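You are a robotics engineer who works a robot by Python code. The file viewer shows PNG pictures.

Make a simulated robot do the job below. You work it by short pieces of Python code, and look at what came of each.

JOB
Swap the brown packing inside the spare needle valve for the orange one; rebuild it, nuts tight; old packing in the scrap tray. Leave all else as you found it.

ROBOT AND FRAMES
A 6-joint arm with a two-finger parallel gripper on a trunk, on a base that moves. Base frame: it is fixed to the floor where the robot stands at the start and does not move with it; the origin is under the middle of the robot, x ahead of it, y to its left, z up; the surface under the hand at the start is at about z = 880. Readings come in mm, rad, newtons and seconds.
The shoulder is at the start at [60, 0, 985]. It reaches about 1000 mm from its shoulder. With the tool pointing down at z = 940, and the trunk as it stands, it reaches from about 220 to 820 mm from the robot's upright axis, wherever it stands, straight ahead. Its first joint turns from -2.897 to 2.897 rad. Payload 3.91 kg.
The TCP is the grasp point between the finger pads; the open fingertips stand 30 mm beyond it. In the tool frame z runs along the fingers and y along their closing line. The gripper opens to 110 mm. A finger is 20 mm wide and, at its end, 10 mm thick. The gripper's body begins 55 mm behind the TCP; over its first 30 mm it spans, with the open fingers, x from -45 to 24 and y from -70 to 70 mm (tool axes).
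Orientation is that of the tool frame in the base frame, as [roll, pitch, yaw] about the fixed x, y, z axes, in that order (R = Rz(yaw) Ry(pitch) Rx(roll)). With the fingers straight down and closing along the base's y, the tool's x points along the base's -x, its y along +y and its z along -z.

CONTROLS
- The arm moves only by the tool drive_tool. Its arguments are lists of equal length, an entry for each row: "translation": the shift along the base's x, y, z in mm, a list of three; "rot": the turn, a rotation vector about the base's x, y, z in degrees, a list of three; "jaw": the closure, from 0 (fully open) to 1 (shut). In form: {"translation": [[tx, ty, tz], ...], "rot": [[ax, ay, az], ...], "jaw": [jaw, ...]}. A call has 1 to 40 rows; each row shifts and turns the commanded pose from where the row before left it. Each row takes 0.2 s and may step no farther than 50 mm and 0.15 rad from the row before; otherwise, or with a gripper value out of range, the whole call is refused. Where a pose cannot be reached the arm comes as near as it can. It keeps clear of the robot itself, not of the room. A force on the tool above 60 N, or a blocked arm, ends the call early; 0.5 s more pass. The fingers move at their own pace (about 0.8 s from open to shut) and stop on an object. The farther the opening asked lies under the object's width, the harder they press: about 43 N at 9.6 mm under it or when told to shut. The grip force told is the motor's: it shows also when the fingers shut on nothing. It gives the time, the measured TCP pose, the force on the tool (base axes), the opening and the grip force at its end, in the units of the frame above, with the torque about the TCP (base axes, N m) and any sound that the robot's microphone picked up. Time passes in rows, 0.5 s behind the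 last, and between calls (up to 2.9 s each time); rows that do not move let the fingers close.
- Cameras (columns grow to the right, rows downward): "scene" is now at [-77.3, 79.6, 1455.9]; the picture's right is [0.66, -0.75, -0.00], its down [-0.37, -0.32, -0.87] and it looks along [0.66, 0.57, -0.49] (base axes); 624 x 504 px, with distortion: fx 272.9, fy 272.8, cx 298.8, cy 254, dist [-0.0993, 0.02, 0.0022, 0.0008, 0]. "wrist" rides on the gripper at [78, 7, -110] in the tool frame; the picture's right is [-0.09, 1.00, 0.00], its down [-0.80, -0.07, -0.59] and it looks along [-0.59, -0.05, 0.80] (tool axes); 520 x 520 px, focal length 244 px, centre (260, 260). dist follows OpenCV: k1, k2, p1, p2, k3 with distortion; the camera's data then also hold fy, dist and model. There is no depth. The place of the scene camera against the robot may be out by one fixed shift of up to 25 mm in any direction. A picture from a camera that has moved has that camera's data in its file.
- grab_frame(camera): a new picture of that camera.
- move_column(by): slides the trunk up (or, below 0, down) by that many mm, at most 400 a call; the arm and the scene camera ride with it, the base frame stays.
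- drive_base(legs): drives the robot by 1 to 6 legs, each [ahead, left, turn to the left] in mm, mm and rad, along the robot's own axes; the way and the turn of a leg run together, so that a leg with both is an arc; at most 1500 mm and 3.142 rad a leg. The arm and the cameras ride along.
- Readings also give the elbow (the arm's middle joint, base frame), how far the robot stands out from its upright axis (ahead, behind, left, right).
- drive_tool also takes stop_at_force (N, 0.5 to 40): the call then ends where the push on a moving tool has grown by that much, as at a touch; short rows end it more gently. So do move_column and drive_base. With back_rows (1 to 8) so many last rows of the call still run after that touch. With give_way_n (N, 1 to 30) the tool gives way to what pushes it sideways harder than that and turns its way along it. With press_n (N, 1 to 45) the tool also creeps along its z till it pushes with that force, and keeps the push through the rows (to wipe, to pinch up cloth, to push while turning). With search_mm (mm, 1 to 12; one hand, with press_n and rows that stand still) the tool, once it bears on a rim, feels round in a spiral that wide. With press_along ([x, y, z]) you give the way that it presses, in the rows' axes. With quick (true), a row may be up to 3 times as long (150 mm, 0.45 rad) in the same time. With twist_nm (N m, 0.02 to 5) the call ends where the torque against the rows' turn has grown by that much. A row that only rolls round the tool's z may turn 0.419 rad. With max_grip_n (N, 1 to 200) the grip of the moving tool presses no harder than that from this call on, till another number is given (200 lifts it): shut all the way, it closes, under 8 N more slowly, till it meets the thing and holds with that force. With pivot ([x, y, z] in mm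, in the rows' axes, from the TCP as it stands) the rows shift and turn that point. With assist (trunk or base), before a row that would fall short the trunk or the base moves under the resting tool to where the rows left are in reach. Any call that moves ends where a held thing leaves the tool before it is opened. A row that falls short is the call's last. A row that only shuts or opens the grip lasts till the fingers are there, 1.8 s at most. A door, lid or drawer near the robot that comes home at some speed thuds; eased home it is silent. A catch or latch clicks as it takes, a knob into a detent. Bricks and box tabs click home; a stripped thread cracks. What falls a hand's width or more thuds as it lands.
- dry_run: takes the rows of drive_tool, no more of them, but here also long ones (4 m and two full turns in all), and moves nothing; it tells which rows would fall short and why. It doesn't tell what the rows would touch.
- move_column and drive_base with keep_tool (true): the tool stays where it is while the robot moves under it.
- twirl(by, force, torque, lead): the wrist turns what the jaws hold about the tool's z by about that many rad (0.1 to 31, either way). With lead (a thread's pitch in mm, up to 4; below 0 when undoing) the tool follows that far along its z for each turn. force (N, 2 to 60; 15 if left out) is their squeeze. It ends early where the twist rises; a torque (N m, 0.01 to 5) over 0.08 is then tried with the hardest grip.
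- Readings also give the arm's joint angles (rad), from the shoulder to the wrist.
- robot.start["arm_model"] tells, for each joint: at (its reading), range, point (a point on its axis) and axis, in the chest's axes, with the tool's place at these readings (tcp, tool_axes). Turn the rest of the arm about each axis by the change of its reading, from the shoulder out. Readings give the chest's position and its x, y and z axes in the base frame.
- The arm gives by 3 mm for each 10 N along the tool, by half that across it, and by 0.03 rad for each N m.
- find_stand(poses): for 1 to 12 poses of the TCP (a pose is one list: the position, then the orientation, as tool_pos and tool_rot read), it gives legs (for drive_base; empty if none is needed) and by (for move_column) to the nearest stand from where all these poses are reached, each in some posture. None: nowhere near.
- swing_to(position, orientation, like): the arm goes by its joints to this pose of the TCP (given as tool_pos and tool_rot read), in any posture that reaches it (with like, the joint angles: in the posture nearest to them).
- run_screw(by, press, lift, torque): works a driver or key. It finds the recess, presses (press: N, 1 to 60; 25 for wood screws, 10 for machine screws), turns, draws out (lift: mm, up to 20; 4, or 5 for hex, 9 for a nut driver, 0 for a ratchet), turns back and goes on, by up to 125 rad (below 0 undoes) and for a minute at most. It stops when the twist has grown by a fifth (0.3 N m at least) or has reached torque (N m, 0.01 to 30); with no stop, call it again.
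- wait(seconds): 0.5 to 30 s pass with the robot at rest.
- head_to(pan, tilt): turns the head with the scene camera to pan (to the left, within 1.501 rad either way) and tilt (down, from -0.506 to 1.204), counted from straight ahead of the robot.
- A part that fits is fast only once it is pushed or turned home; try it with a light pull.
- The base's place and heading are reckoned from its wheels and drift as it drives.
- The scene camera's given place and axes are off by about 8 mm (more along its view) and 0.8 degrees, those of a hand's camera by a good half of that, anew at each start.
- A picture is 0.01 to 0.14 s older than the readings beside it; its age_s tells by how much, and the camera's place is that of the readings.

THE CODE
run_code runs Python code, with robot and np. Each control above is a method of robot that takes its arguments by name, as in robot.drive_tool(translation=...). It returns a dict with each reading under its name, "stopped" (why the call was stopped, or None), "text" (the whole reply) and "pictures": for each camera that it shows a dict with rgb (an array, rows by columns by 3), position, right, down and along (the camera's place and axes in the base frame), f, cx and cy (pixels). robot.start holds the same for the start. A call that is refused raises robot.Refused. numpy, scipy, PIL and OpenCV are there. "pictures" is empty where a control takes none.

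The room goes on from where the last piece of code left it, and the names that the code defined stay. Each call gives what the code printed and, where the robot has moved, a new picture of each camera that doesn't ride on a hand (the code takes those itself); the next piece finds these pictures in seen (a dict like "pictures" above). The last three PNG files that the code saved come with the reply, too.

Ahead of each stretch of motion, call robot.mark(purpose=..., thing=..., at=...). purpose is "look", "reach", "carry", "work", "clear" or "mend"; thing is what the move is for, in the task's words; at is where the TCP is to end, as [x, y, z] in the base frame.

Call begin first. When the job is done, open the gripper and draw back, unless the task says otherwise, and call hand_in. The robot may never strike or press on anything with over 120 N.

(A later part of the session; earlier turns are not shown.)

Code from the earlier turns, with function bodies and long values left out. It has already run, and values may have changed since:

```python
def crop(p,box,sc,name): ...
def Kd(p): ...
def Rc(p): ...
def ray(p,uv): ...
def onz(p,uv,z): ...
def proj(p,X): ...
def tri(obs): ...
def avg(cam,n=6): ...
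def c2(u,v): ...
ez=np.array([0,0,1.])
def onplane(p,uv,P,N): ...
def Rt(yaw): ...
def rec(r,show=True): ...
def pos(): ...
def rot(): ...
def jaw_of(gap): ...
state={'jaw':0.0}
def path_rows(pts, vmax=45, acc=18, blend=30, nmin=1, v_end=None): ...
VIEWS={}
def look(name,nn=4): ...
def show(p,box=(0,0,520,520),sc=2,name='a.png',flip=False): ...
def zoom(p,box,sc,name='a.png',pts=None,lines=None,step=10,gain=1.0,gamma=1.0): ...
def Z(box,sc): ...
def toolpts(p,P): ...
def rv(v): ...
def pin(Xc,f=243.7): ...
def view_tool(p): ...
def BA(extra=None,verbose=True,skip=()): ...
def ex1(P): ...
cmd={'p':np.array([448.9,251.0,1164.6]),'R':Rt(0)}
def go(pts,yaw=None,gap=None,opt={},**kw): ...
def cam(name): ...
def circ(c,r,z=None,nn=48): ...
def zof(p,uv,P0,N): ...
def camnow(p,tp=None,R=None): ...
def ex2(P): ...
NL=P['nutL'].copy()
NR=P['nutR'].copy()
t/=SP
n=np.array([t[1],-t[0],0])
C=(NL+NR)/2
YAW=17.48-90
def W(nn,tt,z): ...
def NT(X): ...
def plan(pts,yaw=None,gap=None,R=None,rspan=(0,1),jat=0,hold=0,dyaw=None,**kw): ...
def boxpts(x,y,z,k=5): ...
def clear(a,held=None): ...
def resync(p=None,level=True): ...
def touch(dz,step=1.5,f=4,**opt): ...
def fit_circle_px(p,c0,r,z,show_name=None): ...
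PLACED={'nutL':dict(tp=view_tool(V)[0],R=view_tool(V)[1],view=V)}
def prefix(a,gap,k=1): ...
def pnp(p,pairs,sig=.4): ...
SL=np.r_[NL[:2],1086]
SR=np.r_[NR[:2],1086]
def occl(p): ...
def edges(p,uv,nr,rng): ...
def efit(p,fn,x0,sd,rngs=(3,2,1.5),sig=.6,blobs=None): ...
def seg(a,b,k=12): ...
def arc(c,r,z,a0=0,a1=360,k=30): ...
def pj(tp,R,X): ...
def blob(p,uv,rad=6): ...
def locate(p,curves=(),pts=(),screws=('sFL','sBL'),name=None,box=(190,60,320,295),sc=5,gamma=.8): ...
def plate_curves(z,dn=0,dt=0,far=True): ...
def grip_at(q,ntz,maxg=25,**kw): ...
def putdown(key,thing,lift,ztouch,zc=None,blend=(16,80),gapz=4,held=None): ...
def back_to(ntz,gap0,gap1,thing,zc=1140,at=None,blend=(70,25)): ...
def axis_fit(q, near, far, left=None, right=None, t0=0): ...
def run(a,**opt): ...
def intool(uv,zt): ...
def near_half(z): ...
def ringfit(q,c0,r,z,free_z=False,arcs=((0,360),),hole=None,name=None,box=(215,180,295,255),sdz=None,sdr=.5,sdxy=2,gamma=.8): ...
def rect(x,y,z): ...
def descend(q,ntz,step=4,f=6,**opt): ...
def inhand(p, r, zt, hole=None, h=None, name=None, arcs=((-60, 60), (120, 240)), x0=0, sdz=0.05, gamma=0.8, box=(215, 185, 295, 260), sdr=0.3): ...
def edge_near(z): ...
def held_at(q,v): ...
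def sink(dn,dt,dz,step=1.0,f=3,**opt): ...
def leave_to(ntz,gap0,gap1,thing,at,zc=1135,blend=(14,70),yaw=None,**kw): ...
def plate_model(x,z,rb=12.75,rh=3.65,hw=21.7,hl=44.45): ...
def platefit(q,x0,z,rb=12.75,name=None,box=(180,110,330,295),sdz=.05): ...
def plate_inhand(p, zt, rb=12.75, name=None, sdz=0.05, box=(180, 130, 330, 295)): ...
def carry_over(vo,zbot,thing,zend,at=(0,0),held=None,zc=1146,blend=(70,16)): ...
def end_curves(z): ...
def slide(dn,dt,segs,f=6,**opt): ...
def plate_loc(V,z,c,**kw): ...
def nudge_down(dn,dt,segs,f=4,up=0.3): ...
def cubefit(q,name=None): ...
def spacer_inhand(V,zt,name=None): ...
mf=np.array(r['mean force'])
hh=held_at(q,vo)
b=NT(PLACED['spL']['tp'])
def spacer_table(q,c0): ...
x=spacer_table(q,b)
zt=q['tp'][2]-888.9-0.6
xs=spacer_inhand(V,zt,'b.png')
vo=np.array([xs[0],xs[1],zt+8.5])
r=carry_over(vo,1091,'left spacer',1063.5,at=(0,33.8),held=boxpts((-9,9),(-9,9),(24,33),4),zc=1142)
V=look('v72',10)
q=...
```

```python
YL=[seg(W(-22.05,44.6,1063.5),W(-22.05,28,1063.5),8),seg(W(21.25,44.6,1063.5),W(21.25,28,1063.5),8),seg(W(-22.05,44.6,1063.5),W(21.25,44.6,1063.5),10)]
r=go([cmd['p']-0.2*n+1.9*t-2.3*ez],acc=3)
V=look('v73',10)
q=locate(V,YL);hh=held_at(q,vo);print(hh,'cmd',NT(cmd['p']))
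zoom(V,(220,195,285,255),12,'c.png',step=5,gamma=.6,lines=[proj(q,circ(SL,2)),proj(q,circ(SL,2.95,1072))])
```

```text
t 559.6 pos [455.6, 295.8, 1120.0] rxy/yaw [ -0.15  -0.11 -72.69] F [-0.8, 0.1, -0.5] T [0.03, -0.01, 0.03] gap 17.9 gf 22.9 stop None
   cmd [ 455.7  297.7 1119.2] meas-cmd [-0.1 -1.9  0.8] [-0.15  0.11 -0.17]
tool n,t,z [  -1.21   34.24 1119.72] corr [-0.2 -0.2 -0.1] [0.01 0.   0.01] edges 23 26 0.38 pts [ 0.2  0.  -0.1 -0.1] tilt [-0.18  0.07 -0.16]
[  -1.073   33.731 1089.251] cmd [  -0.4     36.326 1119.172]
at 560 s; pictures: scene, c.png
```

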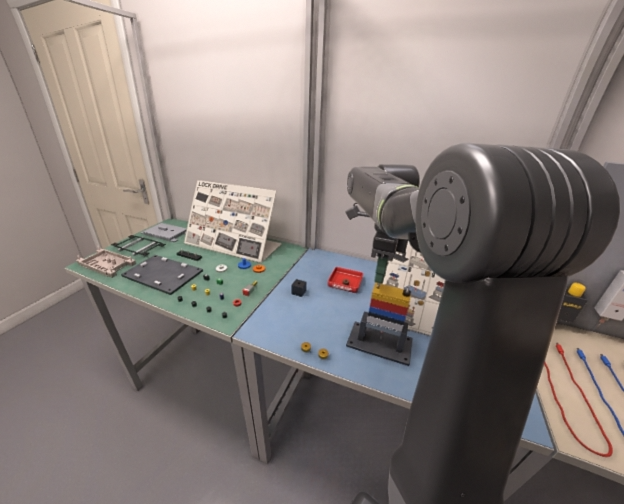

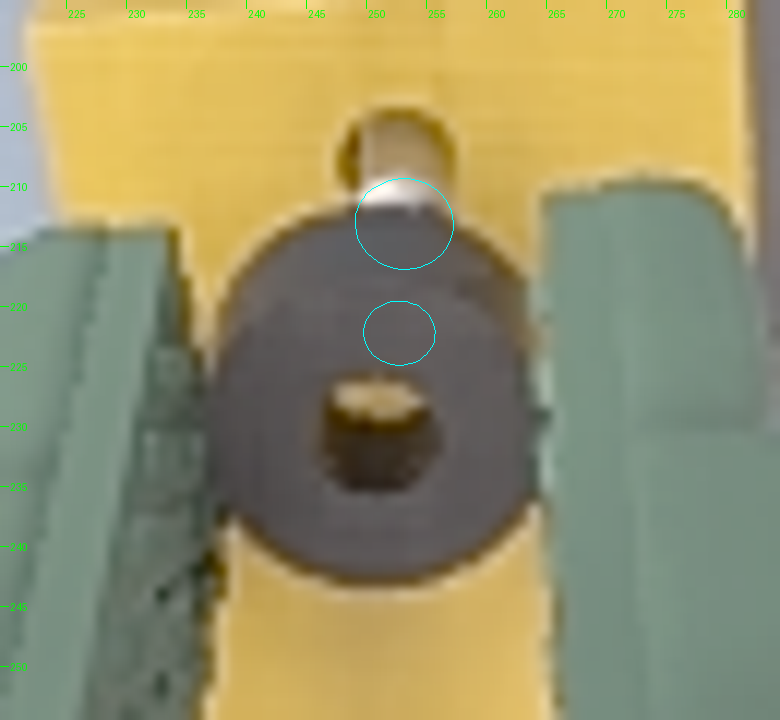

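```python
r=slide(0.8,-0.5,[(-7.5,1.5),(-6.5,3.3),(-1e-3,1),(-1e-3,1)],f=7)
V=look('v74',10)
q=locate(V,YL);hh=held_at(q,vo);print(hh,'cmd',NT(cmd['p']))
F=np.array(r.get('mean force',r['contact_force']));print(F@n,F@t,F[2])
zoom(V,(220,195,285,255),12,'c.png',step=5,gamma=.6,lines=[proj(q,circ(SL,2))])
```

```text
t 561.8 pos [457.4, 297.4, 1106.5] rxy/yaw [ -0.15  -0.23 -72.69] F [0.8, -1.5, -0.4] T [-0.01, 0.0, 0.01] gap 17.9 gf 23.4 stop None
tool n,t,z [  -0.1    35.16 1105.03] corr [-0.9  0.  -0.4] [-0.02  0.   -0.  ] edges 18 26 0.29 pts [ 0.1  0.  -0.1  0. ] tilt [-0.29 -0.   -0.18]
[   0.052   34.58  1074.557] cmd [   0.4     35.826 1105.17 ]
-0.3800015992979777 -1.1069773188873289 0.32
at 562 s; pictures: scene, c.png
```

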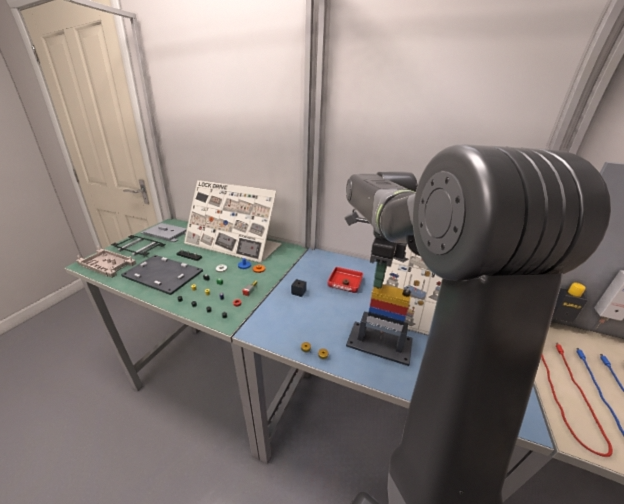

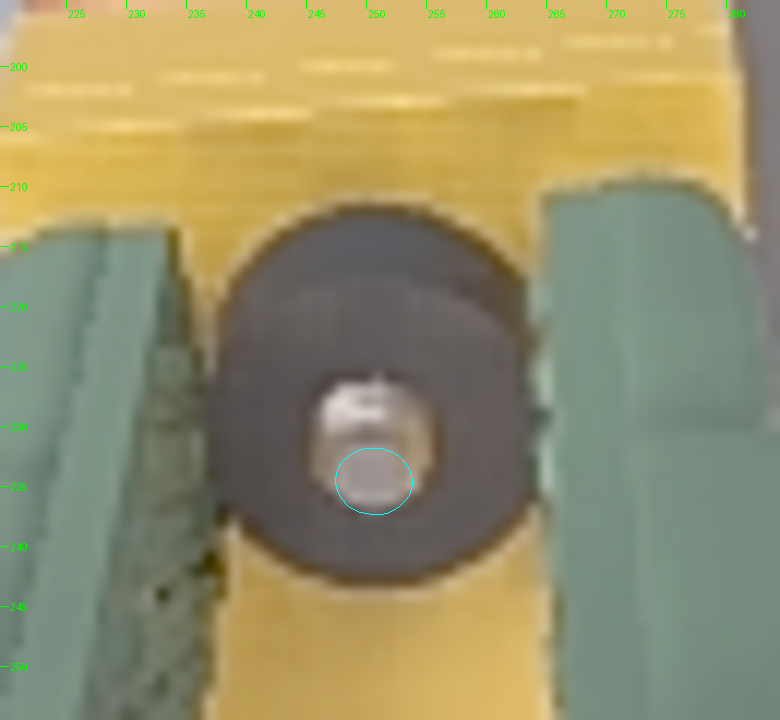

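```python
r=nudge_down(-0.3,-1.25,[(-17,1.5)],f=6,up=0)
V=look('v75',10)
q=locate(V,YL);hh=held_at(q,vo);print(hh,'cmd',NT(cmd['p']))
zoom(V,(220,195,285,255),12,'c.png',step=5,gamma=.6,lines=[proj(q,circ(SL,2))])
```

```text
t 565.0 pos [457.5, 293.8, 1094.0] rxy/yaw [ -0.03  -0.11 -72.74] F [-1.1, 2.3, -0.5] T [0.04, 0.03, -0.02] gap 17.9 gf 23.5 stop stopped in row 13: the force on the tool changed by as much as was asked; the commanded pose now lies on the row's line, as far along as the tool got
   rows 14 at [   0.7   33.1 1094.2]
tool n,t,z [  -0.03   33.67 1094.14] corr [-0.8  0.3 -0.1] [ 0.07 -0.01  0.  ] edges 15 26 0.22 pts [ 0.2 -0.  -0.1 -0.1] tilt [ 0.   -0.03 -0.18]
[   0.186   33.237 1063.664] cmd [   0.1     34.576 1094.195]
at 565 s; pictures: scene, c.png
```

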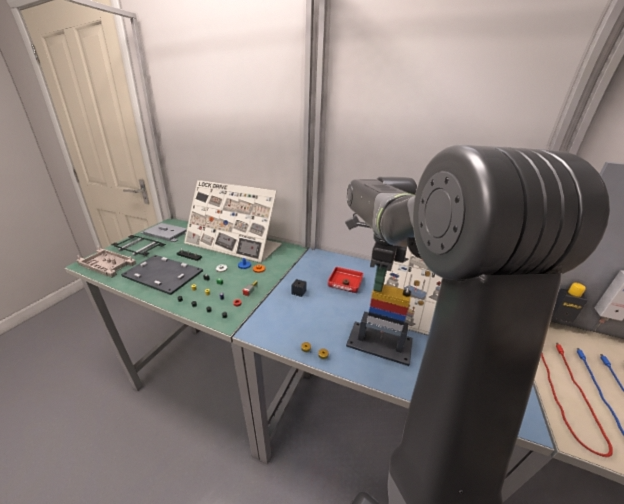

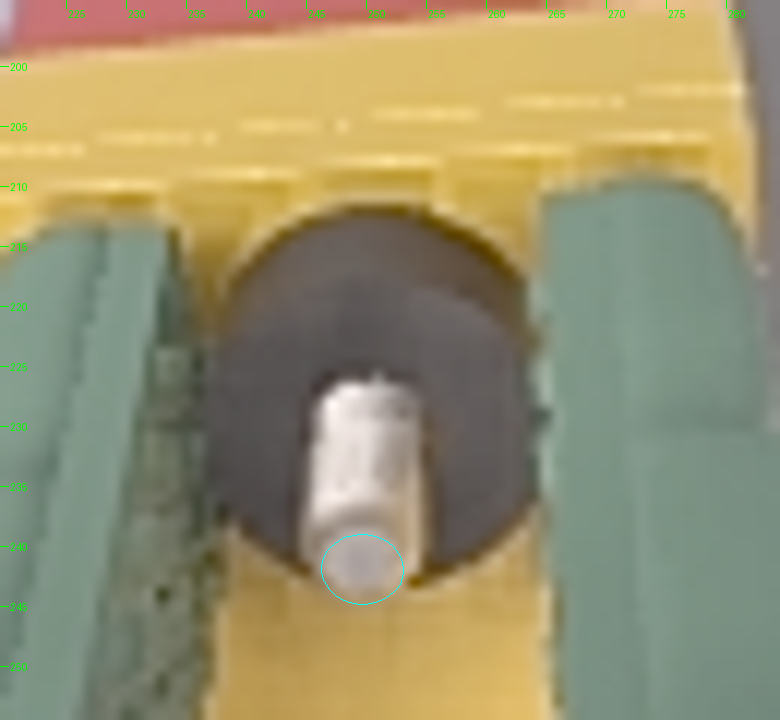

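```python
b=NT(PLACED['nutL']['tp'])
r=leave_to((b[0],b[1],935),29,36,'left nut',(b[0],b[1],917),yaw=17.5,rspan=(.12,.85))
V=look('v76',8);q=camnow(V);print(NT(q['tp']))
x=ringfit(q,(b[0],b[1]),13.1,896.4,hole=3.5,name='a.png',sdr=.2)
show(V,name='b.png',sc=1.5)
```

```text
rows 18 near: {('fing', 'stac'): (0.2, 0), ('fing', 'stuL'): (11.4, 0)}
t 570.0 pos [325.6, 356.5, 937.2] rxy/yaw [-0.03 -0.11 17.28] F [0.4, 0.5, 0.0] T [-0.01, -0.02, 0.01] gap 36.0 gf 0.1 stop None
   cmd [326.6 355.1 935. ] meas-cmd [-1.   1.4  2.2] [ 0.   -0.12 -0.22]
[-106.741  131.091  937.373]
ring n,t,z,r,hole [-105.83  130.88  896.4    13.07    3.29] edges 56 56 0.19
at 570 s; pictures: scene, a.png, b.png
```

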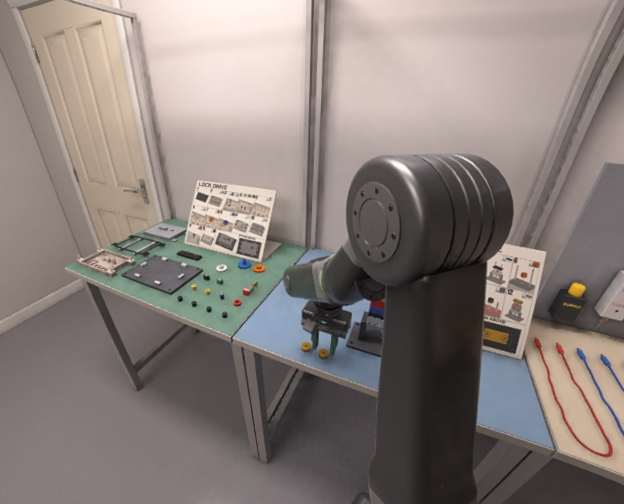

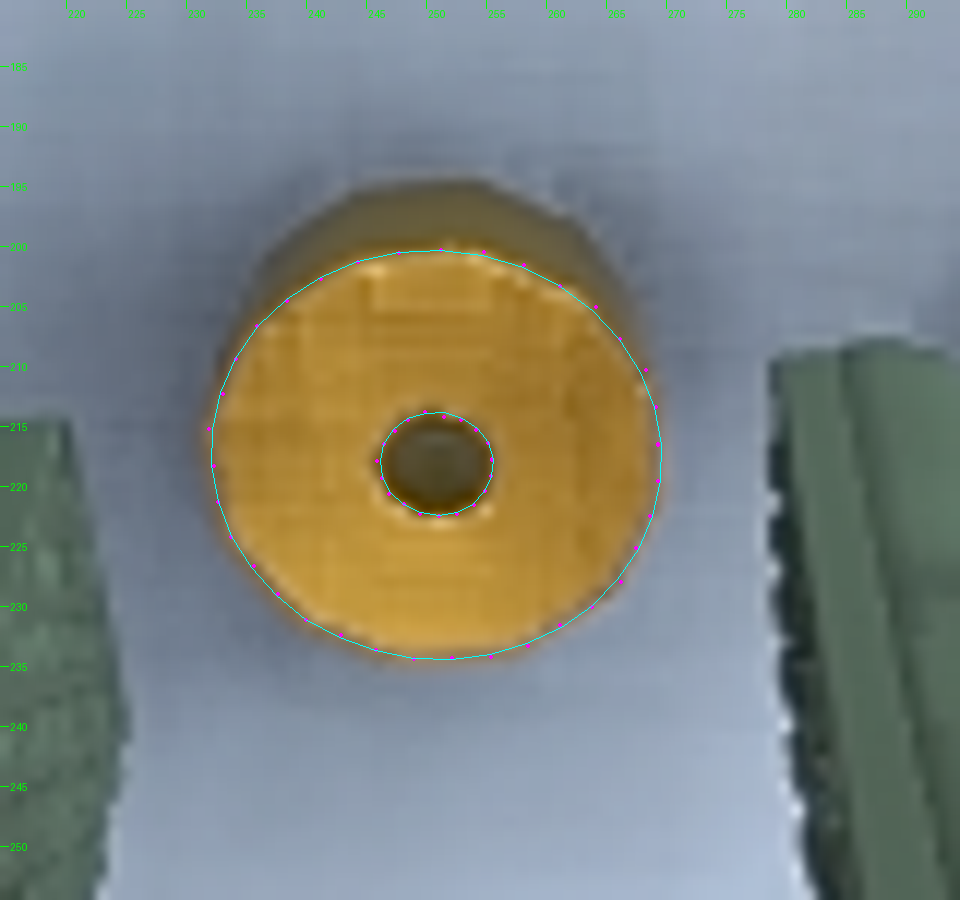

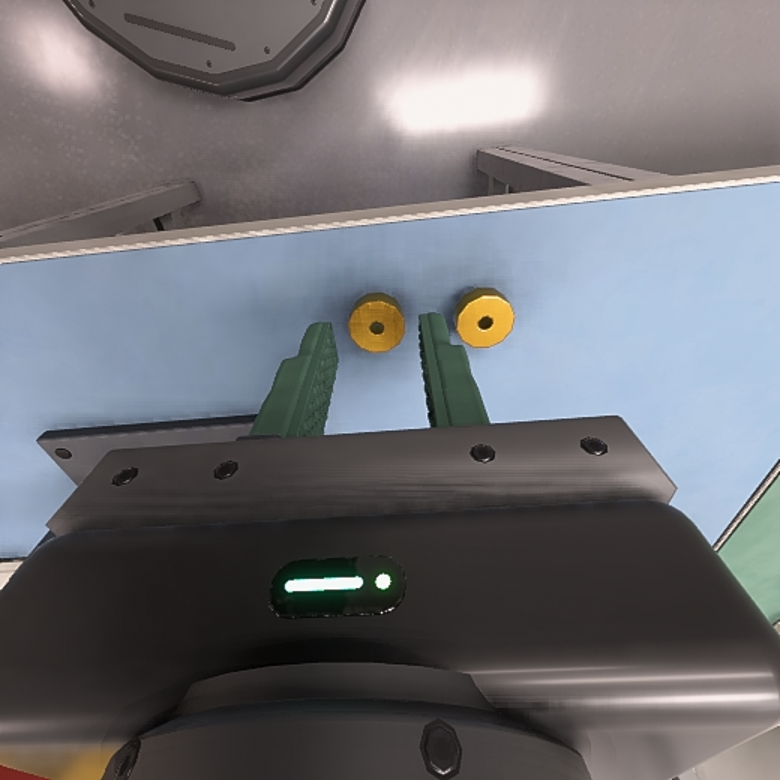

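```python
d=W(x[0],x[1],916.8)-q['tp'];d[2]*=1;d[2]-=-0.8
r=go([cmd['p']+d],acc=9)
V=look('v77',8);q=camnow(V);print(NT(q['tp']))
xn=inhand(V,13.07,q['tp'][2]-896.4,hole=3.3,arcs=((0,360),),name='a.png',sdr=.15)
```

```text
t 571.1 pos [329.0, 353.9, 916.1] rxy/yaw [-0.03 -0.11 17.28] F [0.1, -1.1, -0.1] T [-0.04, 0.0, -0.01] gap 36.0 gf 0.1 stop None
   cmd [327.5 355.2 915.2] meas-cmd [ 1.5 -1.3  0.9] [ 0.   -0.12 -0.22]
[-104.421  127.918  915.994]
in hand x,y,ztop,r,hole,h [ 1.4   1.53 19.6  13.01  3.23  1.  ] edges 38 38 0.14
at 571 s; pictures: scene, a.png
```

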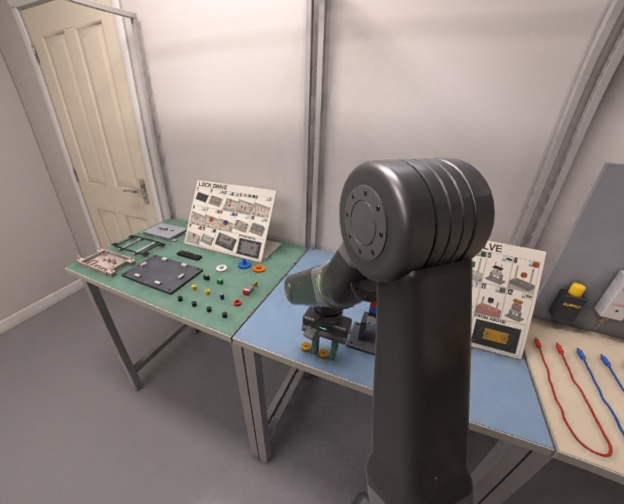

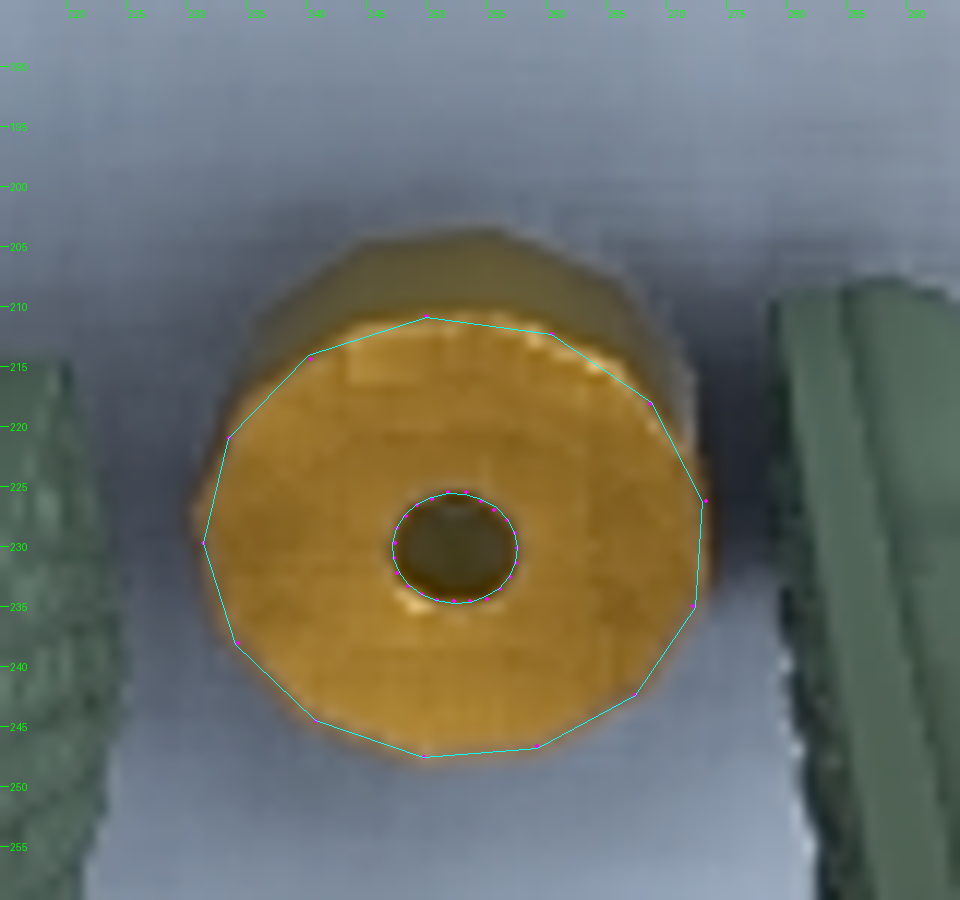

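```python
d=q['tR']@np.array([1.1,1.2,0]);d[2]=0.3
r=run(dict(translation=[d.tolist(),[0,0,0],[0,0,0]],rot=[[0,0,0]]*3,jaw=[state['jaw']]*2+[1.0]),max_grip_n=200)
V=look('nutL_regrip',8);q=camnow(V);print(NT(q['tp']))
xn=inhand(V,13.07,q['tp'][2]-896.4,hole=3.3,name='b.png',sdr=.15)
assert 24<r['finger_gap']<28
vo=np.array([xn[0],xn[1],xn[2]+16])
Y2=YAW+180
def carry_nut(tt,thing):
    h=NT(cmd['p']);o=NT(C+Rt(Y2)@vo);nn,t2=0-o[0],tt-o[1]
    a=plan([W(h[0],h[1],1146),W(nn,t2,1146),W(nn,t2,1091+vo[2])],yaw=Y2,blend=[70,14],vmax=42,rspan=(.35,.95));clear(a,boxpts((-13,13),(-13,13),(20,36),4))
    robot.mark(purpose='carry',thing=thing,at=W(nn,t2,1076.5+vo[2]).tolist())
    return run(a)
r=carry_nut(33.8,'left nut')
V=look('v78',10)
q=locate(V,[arc(NR,2,1086,k=12)],screws=('sFR','sBR'),name='a.png',box=(180,20,330,275));print(held_at(q,vo),'cmd',NT(cmd['p']))
```

```text
t 572.2 pos [326.3, 355.3, 915.7] rxy/yaw [-0.03 -0.11 17.28] F [-0.3, 0.7, 2.1] T [0.01, -0.01, -0.03] gap 25.2 gf 42.9 stop None
   cmd [326.1 356.  915.5] meas-cmd [ 0.2 -0.7  0.2] [ 0.   -0.12 -0.22]
[-106.292  130.513  915.872]
in hand x,y,ztop,r,hole,h [ 0.18  0.22 19.47 12.99  3.22  1.  ] edges 49 52 0.21
rows 20 near: {('fing', 'stuL'): (14.3, 19), ('held', 'stac'): (26.5, 19), ('held', 'stuL'): (4.6, 19)}
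t 576.6 pos [460.0, 293.0, 1125.6] rxy/yaw [  0.09  -0.17 107.35] F [0.4, -0.3, -0.5] T [-0.03, -0.01, -0.01] gap 25.2 gf 43.1 stop None
   cmd [ 457.   295.7 1126.5] meas-cmd [ 3.  -2.7 -0.9] [ 0.14  0.14 -0.13]
tool n,t,z [   1.71   31.7  1126.92] corr [-0.6 -0.4  0. ] [ 0.01 -0.09 -0.02] edges 11 12 0.52 pts [ 0.   0.  -0.2 -0. ] tilt [  0.14  -0.13 179.79]
[   1.457   31.589 1091.452] cmd [   0.215   33.978 1126.473]
at 577 s; pictures: scene, b.png, a.png
```

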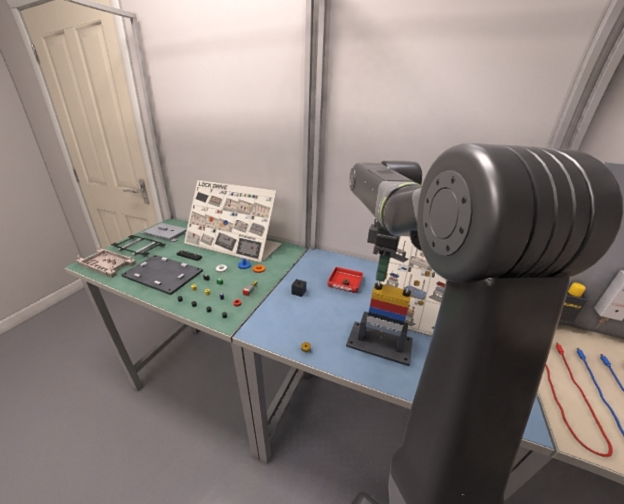

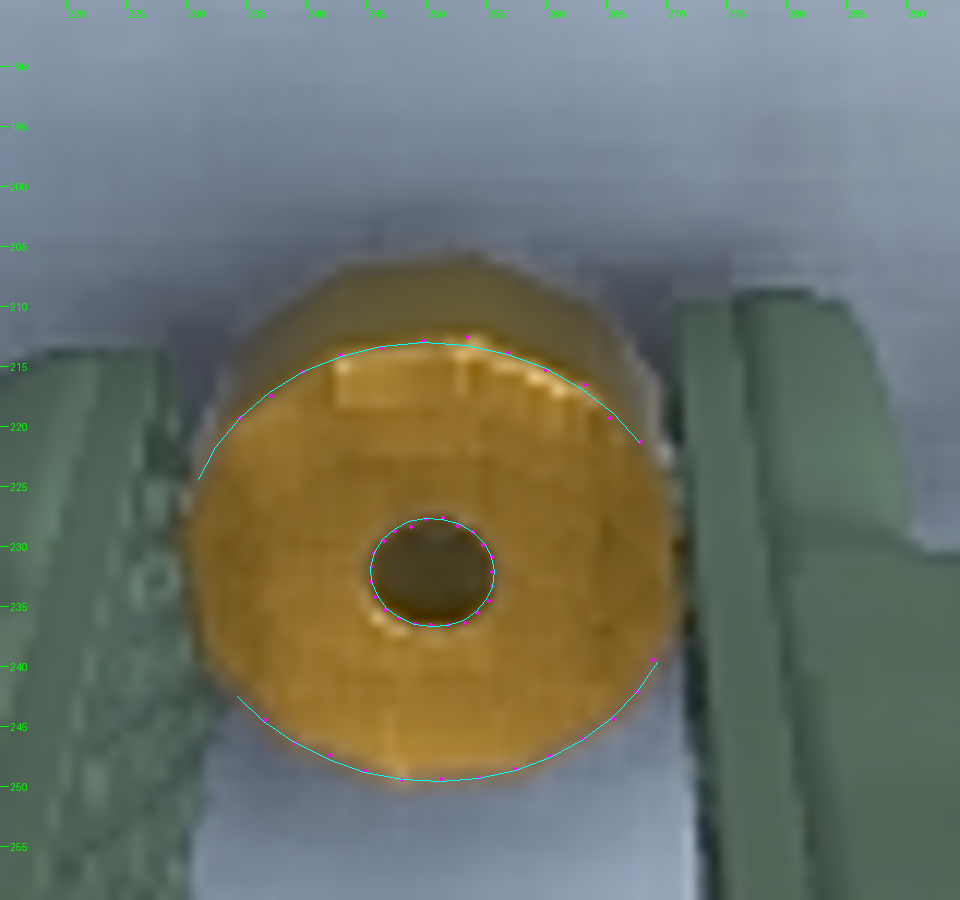

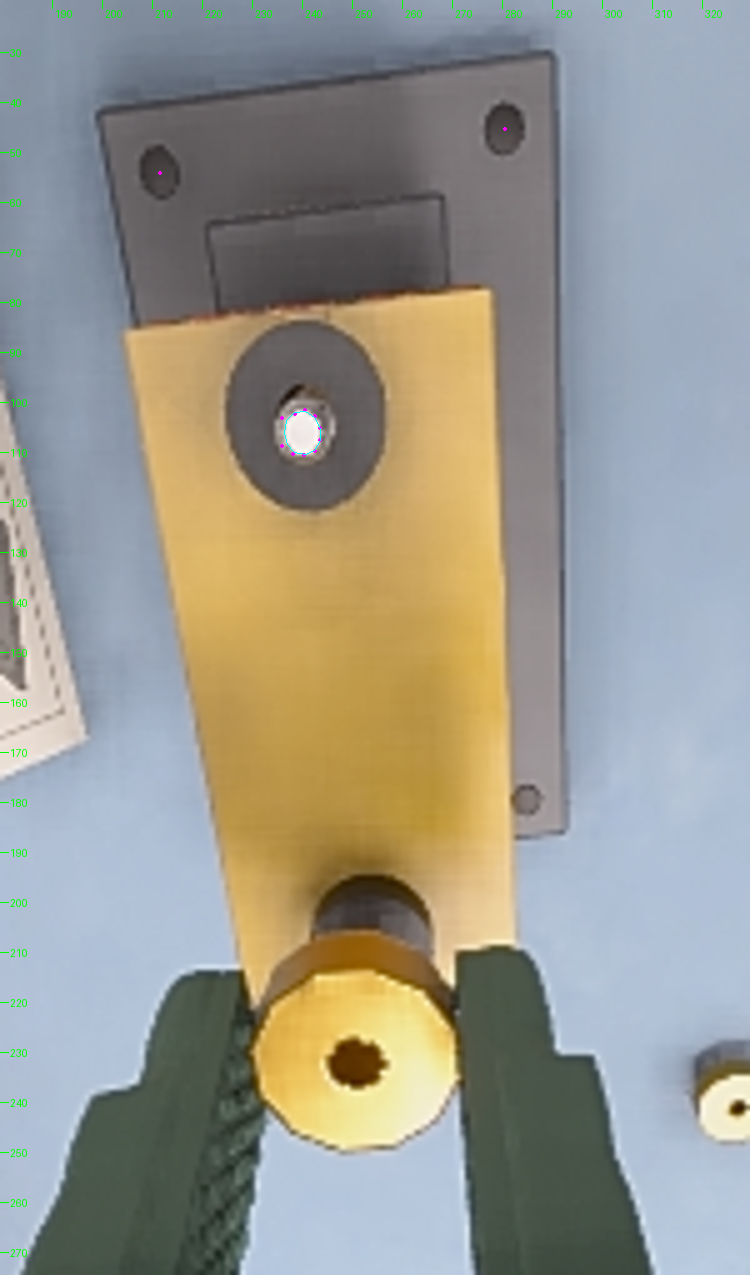

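```python
r=go([cmd['p']-1.1*n+1.5*t-2.8*ez],acc=3)
V=look('v79',10)
q=locate(V,[arc(NR,2,1086,k=12)],screws=('sFR','sBR'));hh=held_at(q,vo);print(hh,'cmd',NT(cmd['p']))
```

```text
t 577.3 pos [456.6, 295.3, 1124.7] rxy/yaw [  0.09  -0.17 107.23] F [-0.3, 0.0, -0.6] T [0.02, -0.01, 0.02] gap 25.2 gf 43.1 stop None
   cmd [ 455.5  296.8 1123.7] meas-cmd [ 1.1 -1.5  1. ] [ 0.14  0.14 -0.25]
tool n,t,z [   0.07   33.92 1125.1 ] corr [-0.1  0.1  0.1] [ 0.03 -0.1  -0.  ] edges 11 12 0.26 pts [ 0.   0.  -0.2 -0. ] tilt [  0.18  -0.15 179.74]
[  -0.196   33.817 1089.623] cmd [  -0.885   35.478 1123.673]
at 577 s; pictures: scene
```

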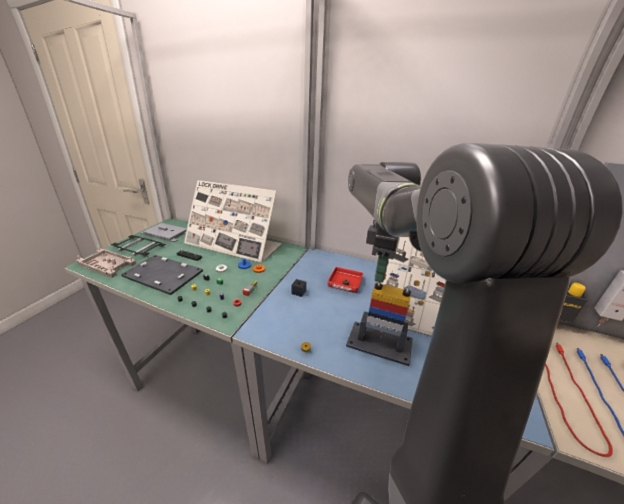

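```python
r=slide(0.35,-0.4,[(-19,1.5)],f=5)
V=look('v80',10)
q=locate(V,[arc(NR,2,1086,k=12)],screws=('sFR','sBR'));hh=held_at(q,vo);print(hh,'cmd',NT(cmd['p']))
zoom(V,(215,185,295,260),12,'c.png',step=5,gamma=.8,lines=[proj(q,circ(SL,2))])
```

```text
t 580.0 pos [457.4, 294.0, 1112.6] rxy/yaw [  0.15   0.06 107.12] F [-2.7, -2.8, -0.4] T [-0.09, 0.01, -0.01] gap 25.2 gf 43.0 stop stopped in row 11: the force on the tool changed by as much as was asked; the commanded pose now lies on the row's line, as far along as the tool got
   rows 13 at [   0.4   33.3 1112.2]
tool n,t,z [   0.44   33.85 1112.25] corr [-0.2  0.5  0. ] [ 0.02 -0.06  0.  ] edges 12 12 0.22 pts [ 0.   0.  -0.1 -0. ] tilt [  0.27   0.13 179.69]
[   0.106   33.66  1076.783] cmd [  -0.535   35.078 1112.213]
at 580 s; pictures: scene, c.png
```

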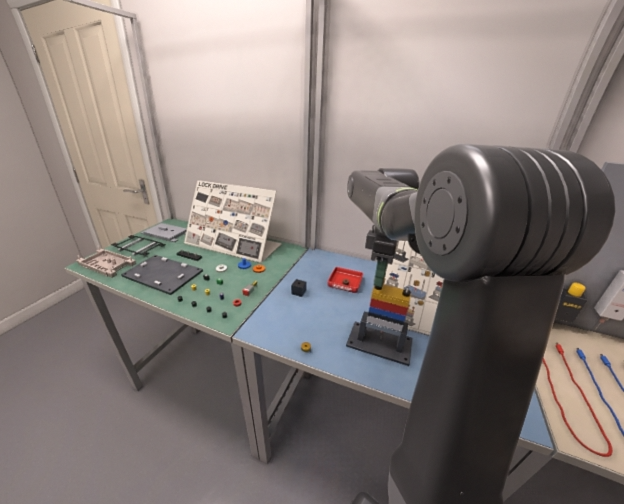

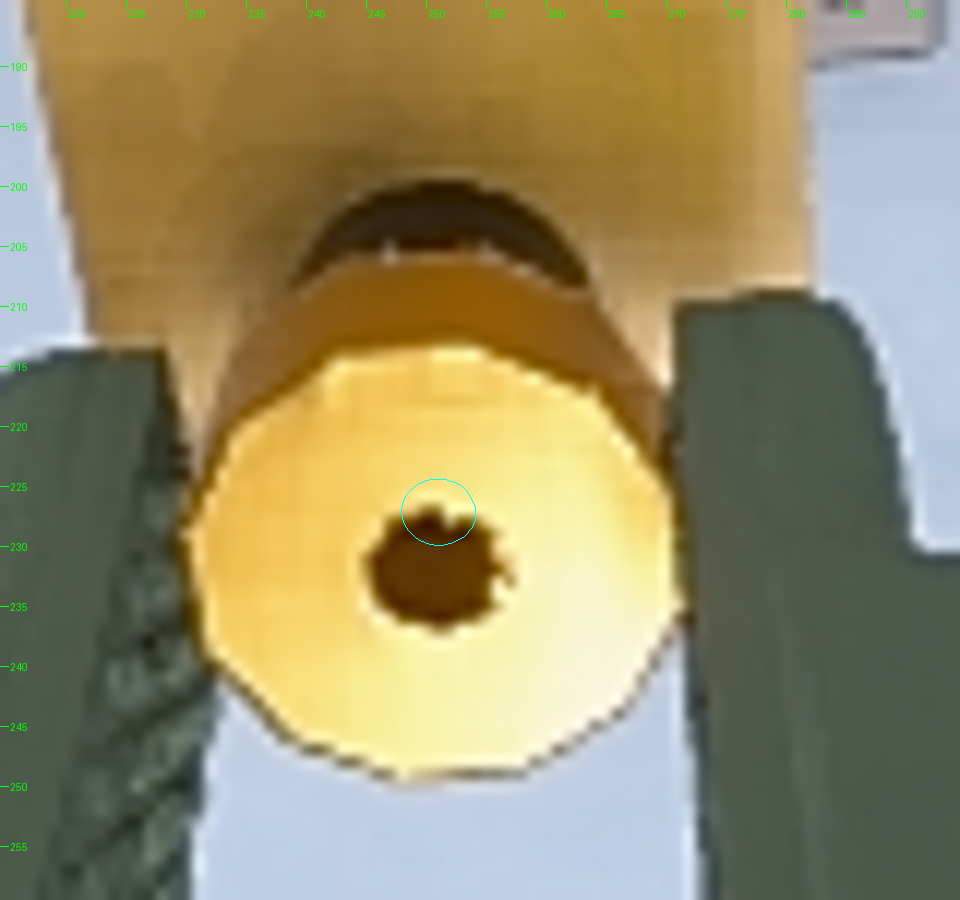

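```python
robot.mark(purpose='work',thing='left nut',at=W(0,33.8,1107.5).tolist())
r=run(dict(translation=[(-0.9*n-0.6*t-1.0*ez).tolist()],rot=[[0,0,0]],jaw=[1.0]))
r=rec(robot.twirl(by=31,force=20,torque=0.6,lead=1.0));print(r['text'])
V=look('v81',10);q=camnow(V);print(NT(q['tp']))
zoom(V,(170,150,340,295),7,'a.png',lines=[proj(q,circ(NL,13.1)),proj(q,circ(NL,3.3))])
```

```text
t 580.3 pos [457.3, 294.0, 1112.6] rxy/yaw [  0.15  -0.06 107.12] F [1.1, -1.6, 2.4] T [-0.03, 0.0, -0.02] gap 25.2 gf 42.6 stop None
   cmd [ 455.3  295.7 1111.2] meas-cmd [ 2.  -1.7  1.4] [ 0.01  0.16 -0.36]
t 641.3 pos [457.1, 294.1, 1108.1] rxy/yaw [  -0.03    0.   -102.59] F [-0.6, -0.1, 0.2] T [0.01, 0.01, -0.01] gap 39.7 gf 0.0 stop None
t: 641.3
tool_pos: [457.1, 294.1, 1108.1]
tool_rot: [-3.141, 0.0, 1.351]
contact_force: [-0.6, -0.1, 0.2]
mean force: [-0.34, -0.07, -0.45]
torque: [0.01, 0.01, -0.01]
finger_gap: 39.7
finger_force: 0.0
joint angles: [-0.77, 0.433, 0.0, 1.227, 0.002, 1.482, 2.56]
elbow: [161.0, 93.1, 1399.9]
trunk travel left (down, up): [-400.0, 140.0]
robot x, y, heading: [0.0, 0.5, 0.005]
stands out: [517.0, 280.0, 396.0, 280.0]
chest position: [-0.1, 1.0, 984.1]
chest axes: [[1.0, 0.0, -0.0006], [0.0, 1.0, -0.001], [0.0006, 0.001, 1.0]]
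head pan, tilt: [0.716, 0.506]
fingers rolled: 19.373
strokes: 7
[  -0.31    33.13  1108.638]
at 641 s; pictures: scene, a.png
```

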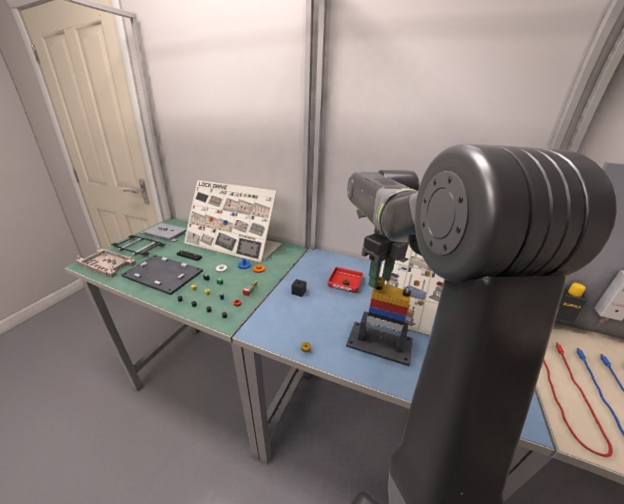

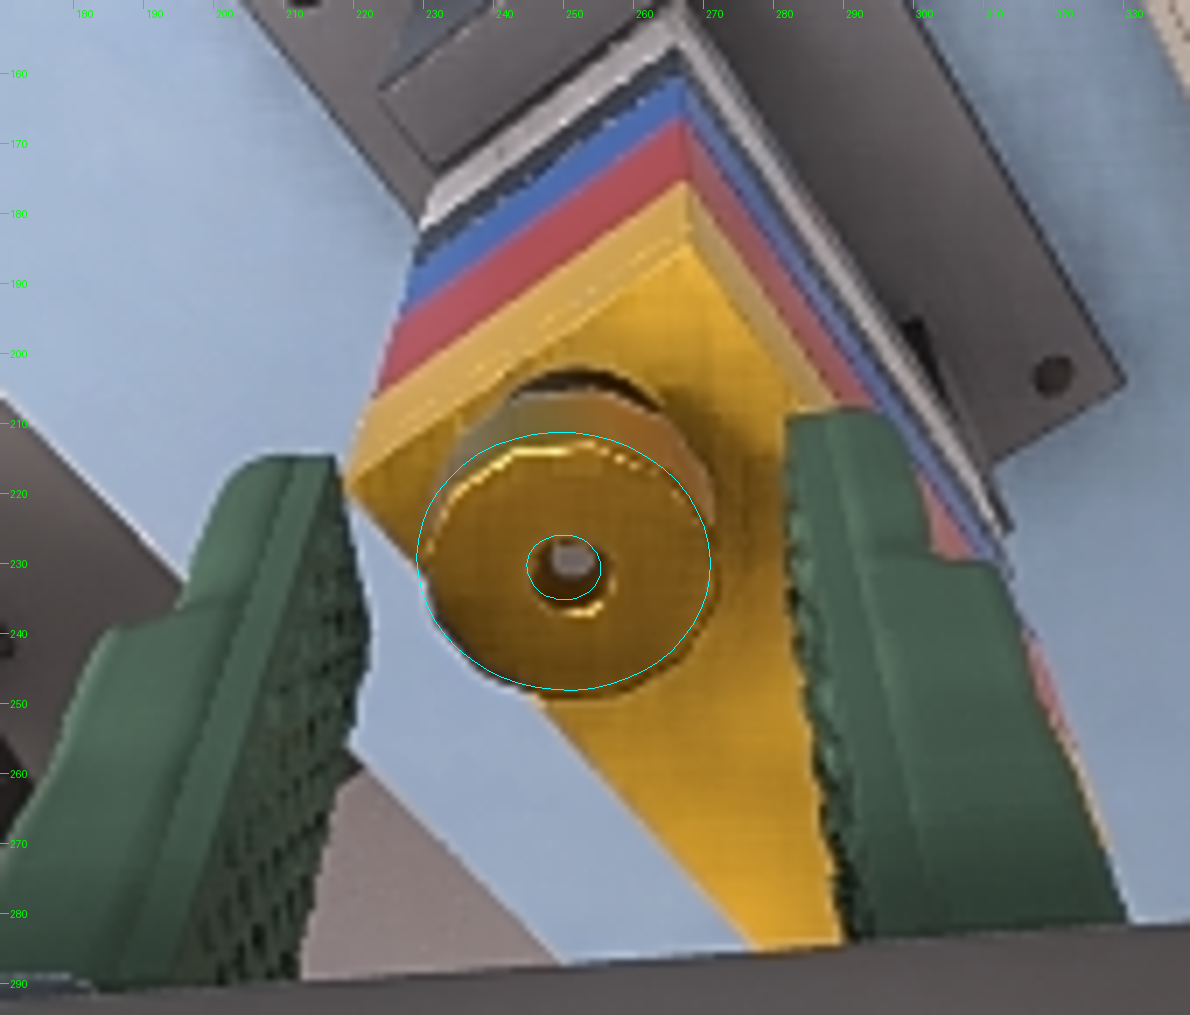

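```python
r=rec(robot.twirl(by=20,force=20,torque=0.6,lead=1.0));print(r['text'])
V=look('v82',10);q=camnow(V);print(NT(q['tp']))
zoom(V,(170,150,340,295),7,'a.png',lines=[proj(q,circ(NL,13.1)),proj(q,circ(NL,3.3))])
```

```text
t 685.7 pos [458.3, 295.6, 1108.9] rxy/yaw [-0.09 -0.4  13.56] F [-0.5, 0.4, -0.5] T [0.01, -0.01, -0.03] gap 40.1 gf 0.0 stop it turns too hard, or the strokes slip, at about 0.36 N m
t: 685.7
tool_pos: [458.3, 295.6, 1108.9]
tool_rot: [-3.14, 0.007, -2.905]
contact_force: [-0.5, 0.4, -0.5]
mean force: [-0.13, -0.35, -0.37]
torque: [0.01, -0.01, -0.03]
finger_gap: 40.1
finger_force: 0.0
joint angles: [-0.773, 0.433, 0.0, 1.229, -0.005, 1.477, 0.538]
elbow: [161.0, 93.1, 1399.9]
trunk travel left (down, up): [-400.0, 140.0]
robot x, y, heading: [0.0, 0.5, 0.005]
stands out: [507.0, 280.0, 392.0, 280.0]
chest position: [-0.1, 1.0, 984.1]
chest axes: [[1.0, 0.0, -0.0006], [0.0, 1.0, -0.001], [0.0006, 0.001, 1.0]]
head pan, tilt: [0.716, 0.506]
fingers rolled: 6.964
strokes: 5
stopped: it turns too hard, or the strokes slip, at about 0.36 N m
[   1.11    33.989 1108.976]
at 686 s; pictures: scene, a.png
```

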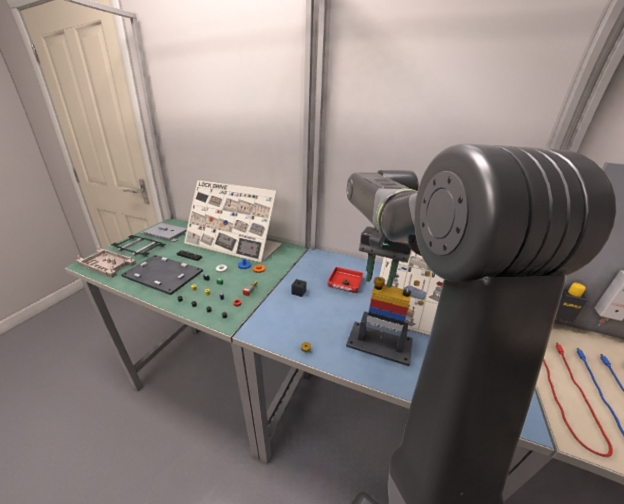

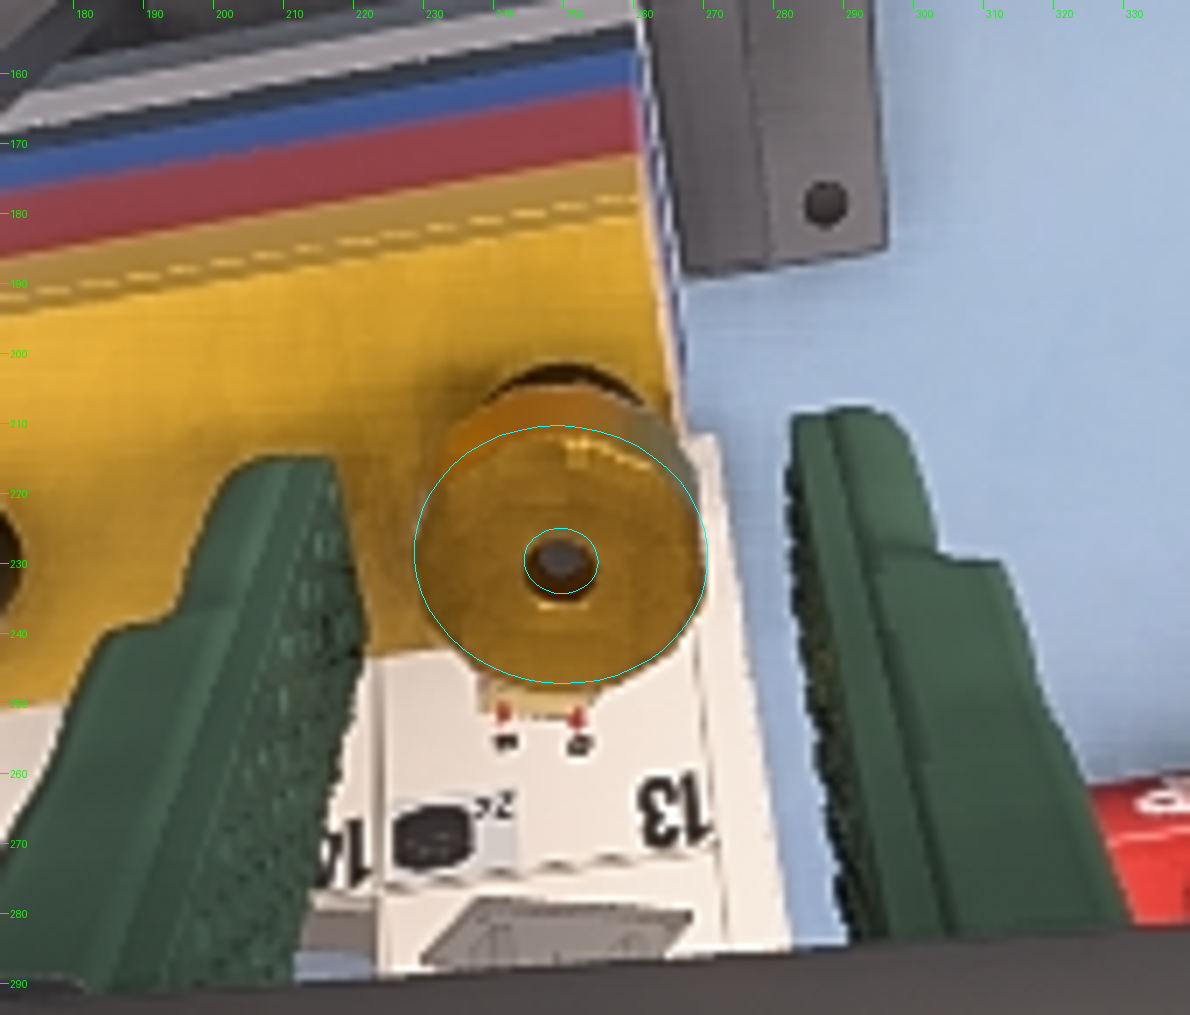

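```python
def nutfit(q,c0,z=1088,name=None):
    best=None
    for ph in (0,7.5,15,22.5):
        def fn(x):
            a=np.radians(x[3]+30*np.arange(13));Vv=np.c_[x[0]+x[2]*np.cos(a),x[1]+x[2]*np.sin(a),np.full(13,z)]
            return [pj(q['tp'],q['tR'],seg(Vv[i],Vv[i+1],7)) for i in range(12)]
        x,I=efit(q,fn,[c0[0],c0[1],13.4,ph],[1.5,1.5,.3,15],rngs=(2.5,1.5,1.5))
        if best is None or I['rms']<best[1]['rms']: best=(x,I)
    x,I=best;print('nut centre',NT([x[0],x[1],z]).round(2),'R',x[2].round(2),'facet angle',(x[3]%30).round(1),'+-',I['sd'][3].round(1),I['n'],I['rms'])
    if name: zoom(q,(220,200,285,260),12,name,pts=I['E'],lines=I['L'],step=5)
    return x
zq=Z((170,150),7)
q=locate(V,[],screws=('sBL',),pts=[(SL,zq(562,558))])
nutfit(q,NL,name='a.png')
print('top z',onplane(q,zq(562,567),NL,n))
for k in ('v2','v3'): nutfit(cam(k),NL,name='b.png')
nutfit(cam('v4'),NR);nutfit(cam('v4'),NL,1090)
```

```text
tool n,t,z [   0.42   34.11 1108.84] corr [-0.7 -0.1 -0.1] [-0.01  0.1   0.02] edges 0 0 0 pts [-0.   0.   0.  -0.2] tilt [-0.21 -0.26 86.06]
nut centre [   0.31   33.67 1088.  ] R 13.42 facet angle 29.1 +- 1.6 79 0.36
top z [ 456.849  295.482 1087.629]
nut centre [  -0.01   33.3  1088.  ] R 13.6 facet angle 5.4 +- 1.9 79 0.45
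nut centre [   0.     32.98 1088.  ] R 13.35 facet angle 16.7 +- 1.8 81 0.52
nut centre [   0.19  -33.61 1088.  ] R 12.84 facet angle 17.5 +- 1.0 83 0.2
nut centre [   0.5    33.94 1090.  ] R 13.07 facet angle 18.4 +- 1.7 84 0.41
at 686 s; pictures: a.png, b.png
```

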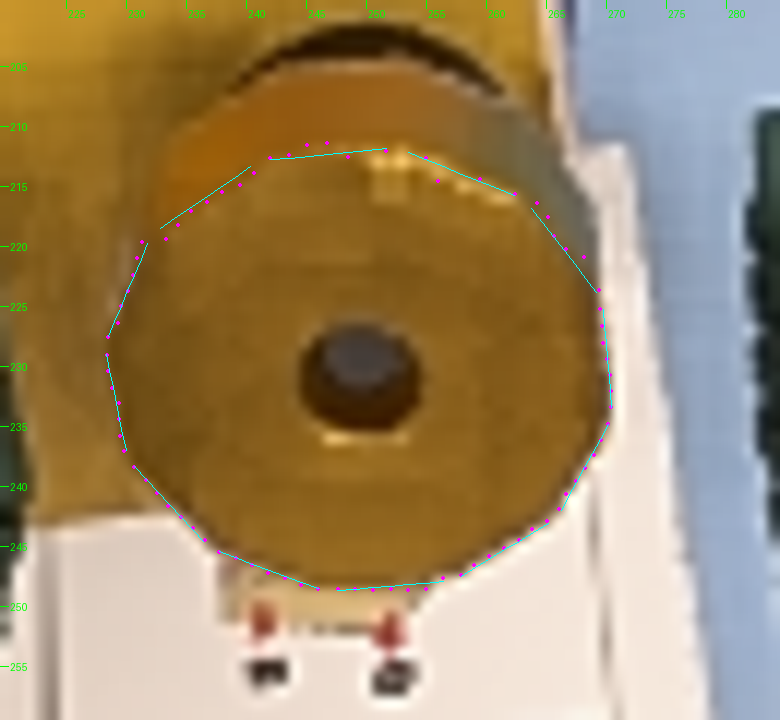

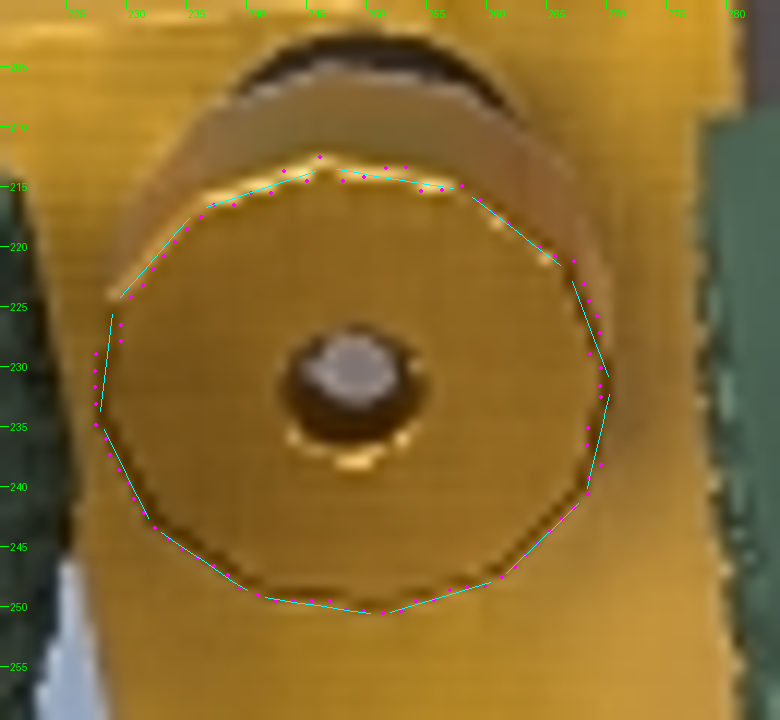

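```python
print({k:(v if not isinstance(v,dict) else list(v.keys())) for k,v in PLACED.items()})
print(PLACED['nutR']['tp'],NT(PLACED['nutR']['tp']))
```

```text
{'nutL': ['tp', 'R', 'view'], 'nutR': ['tp', 'R', 'view'], 'spL': ['tp', 'R', 'view', 'cmd'], 'spR': ['tp', 'R', 'view', 'cmd'], 'yel': ['tp', 'R', 'view', 'cmd'], 'spring': ['tp', 'R', 'view', 'cmd'], 'needle': ['tp', 'R', 'view', 'cmd'], 'red': ['tp', 'R', 'view', 'cmd'], 'brass': ['tp', 'R', 'view', 'cmd'], 'blue': ['tp', 'R', 'view', 'cmd']}
[311.895 402.631 915.959] [-106.082  179.584  915.959]
at 686 s; pictures: none, as the robot has not moved
```

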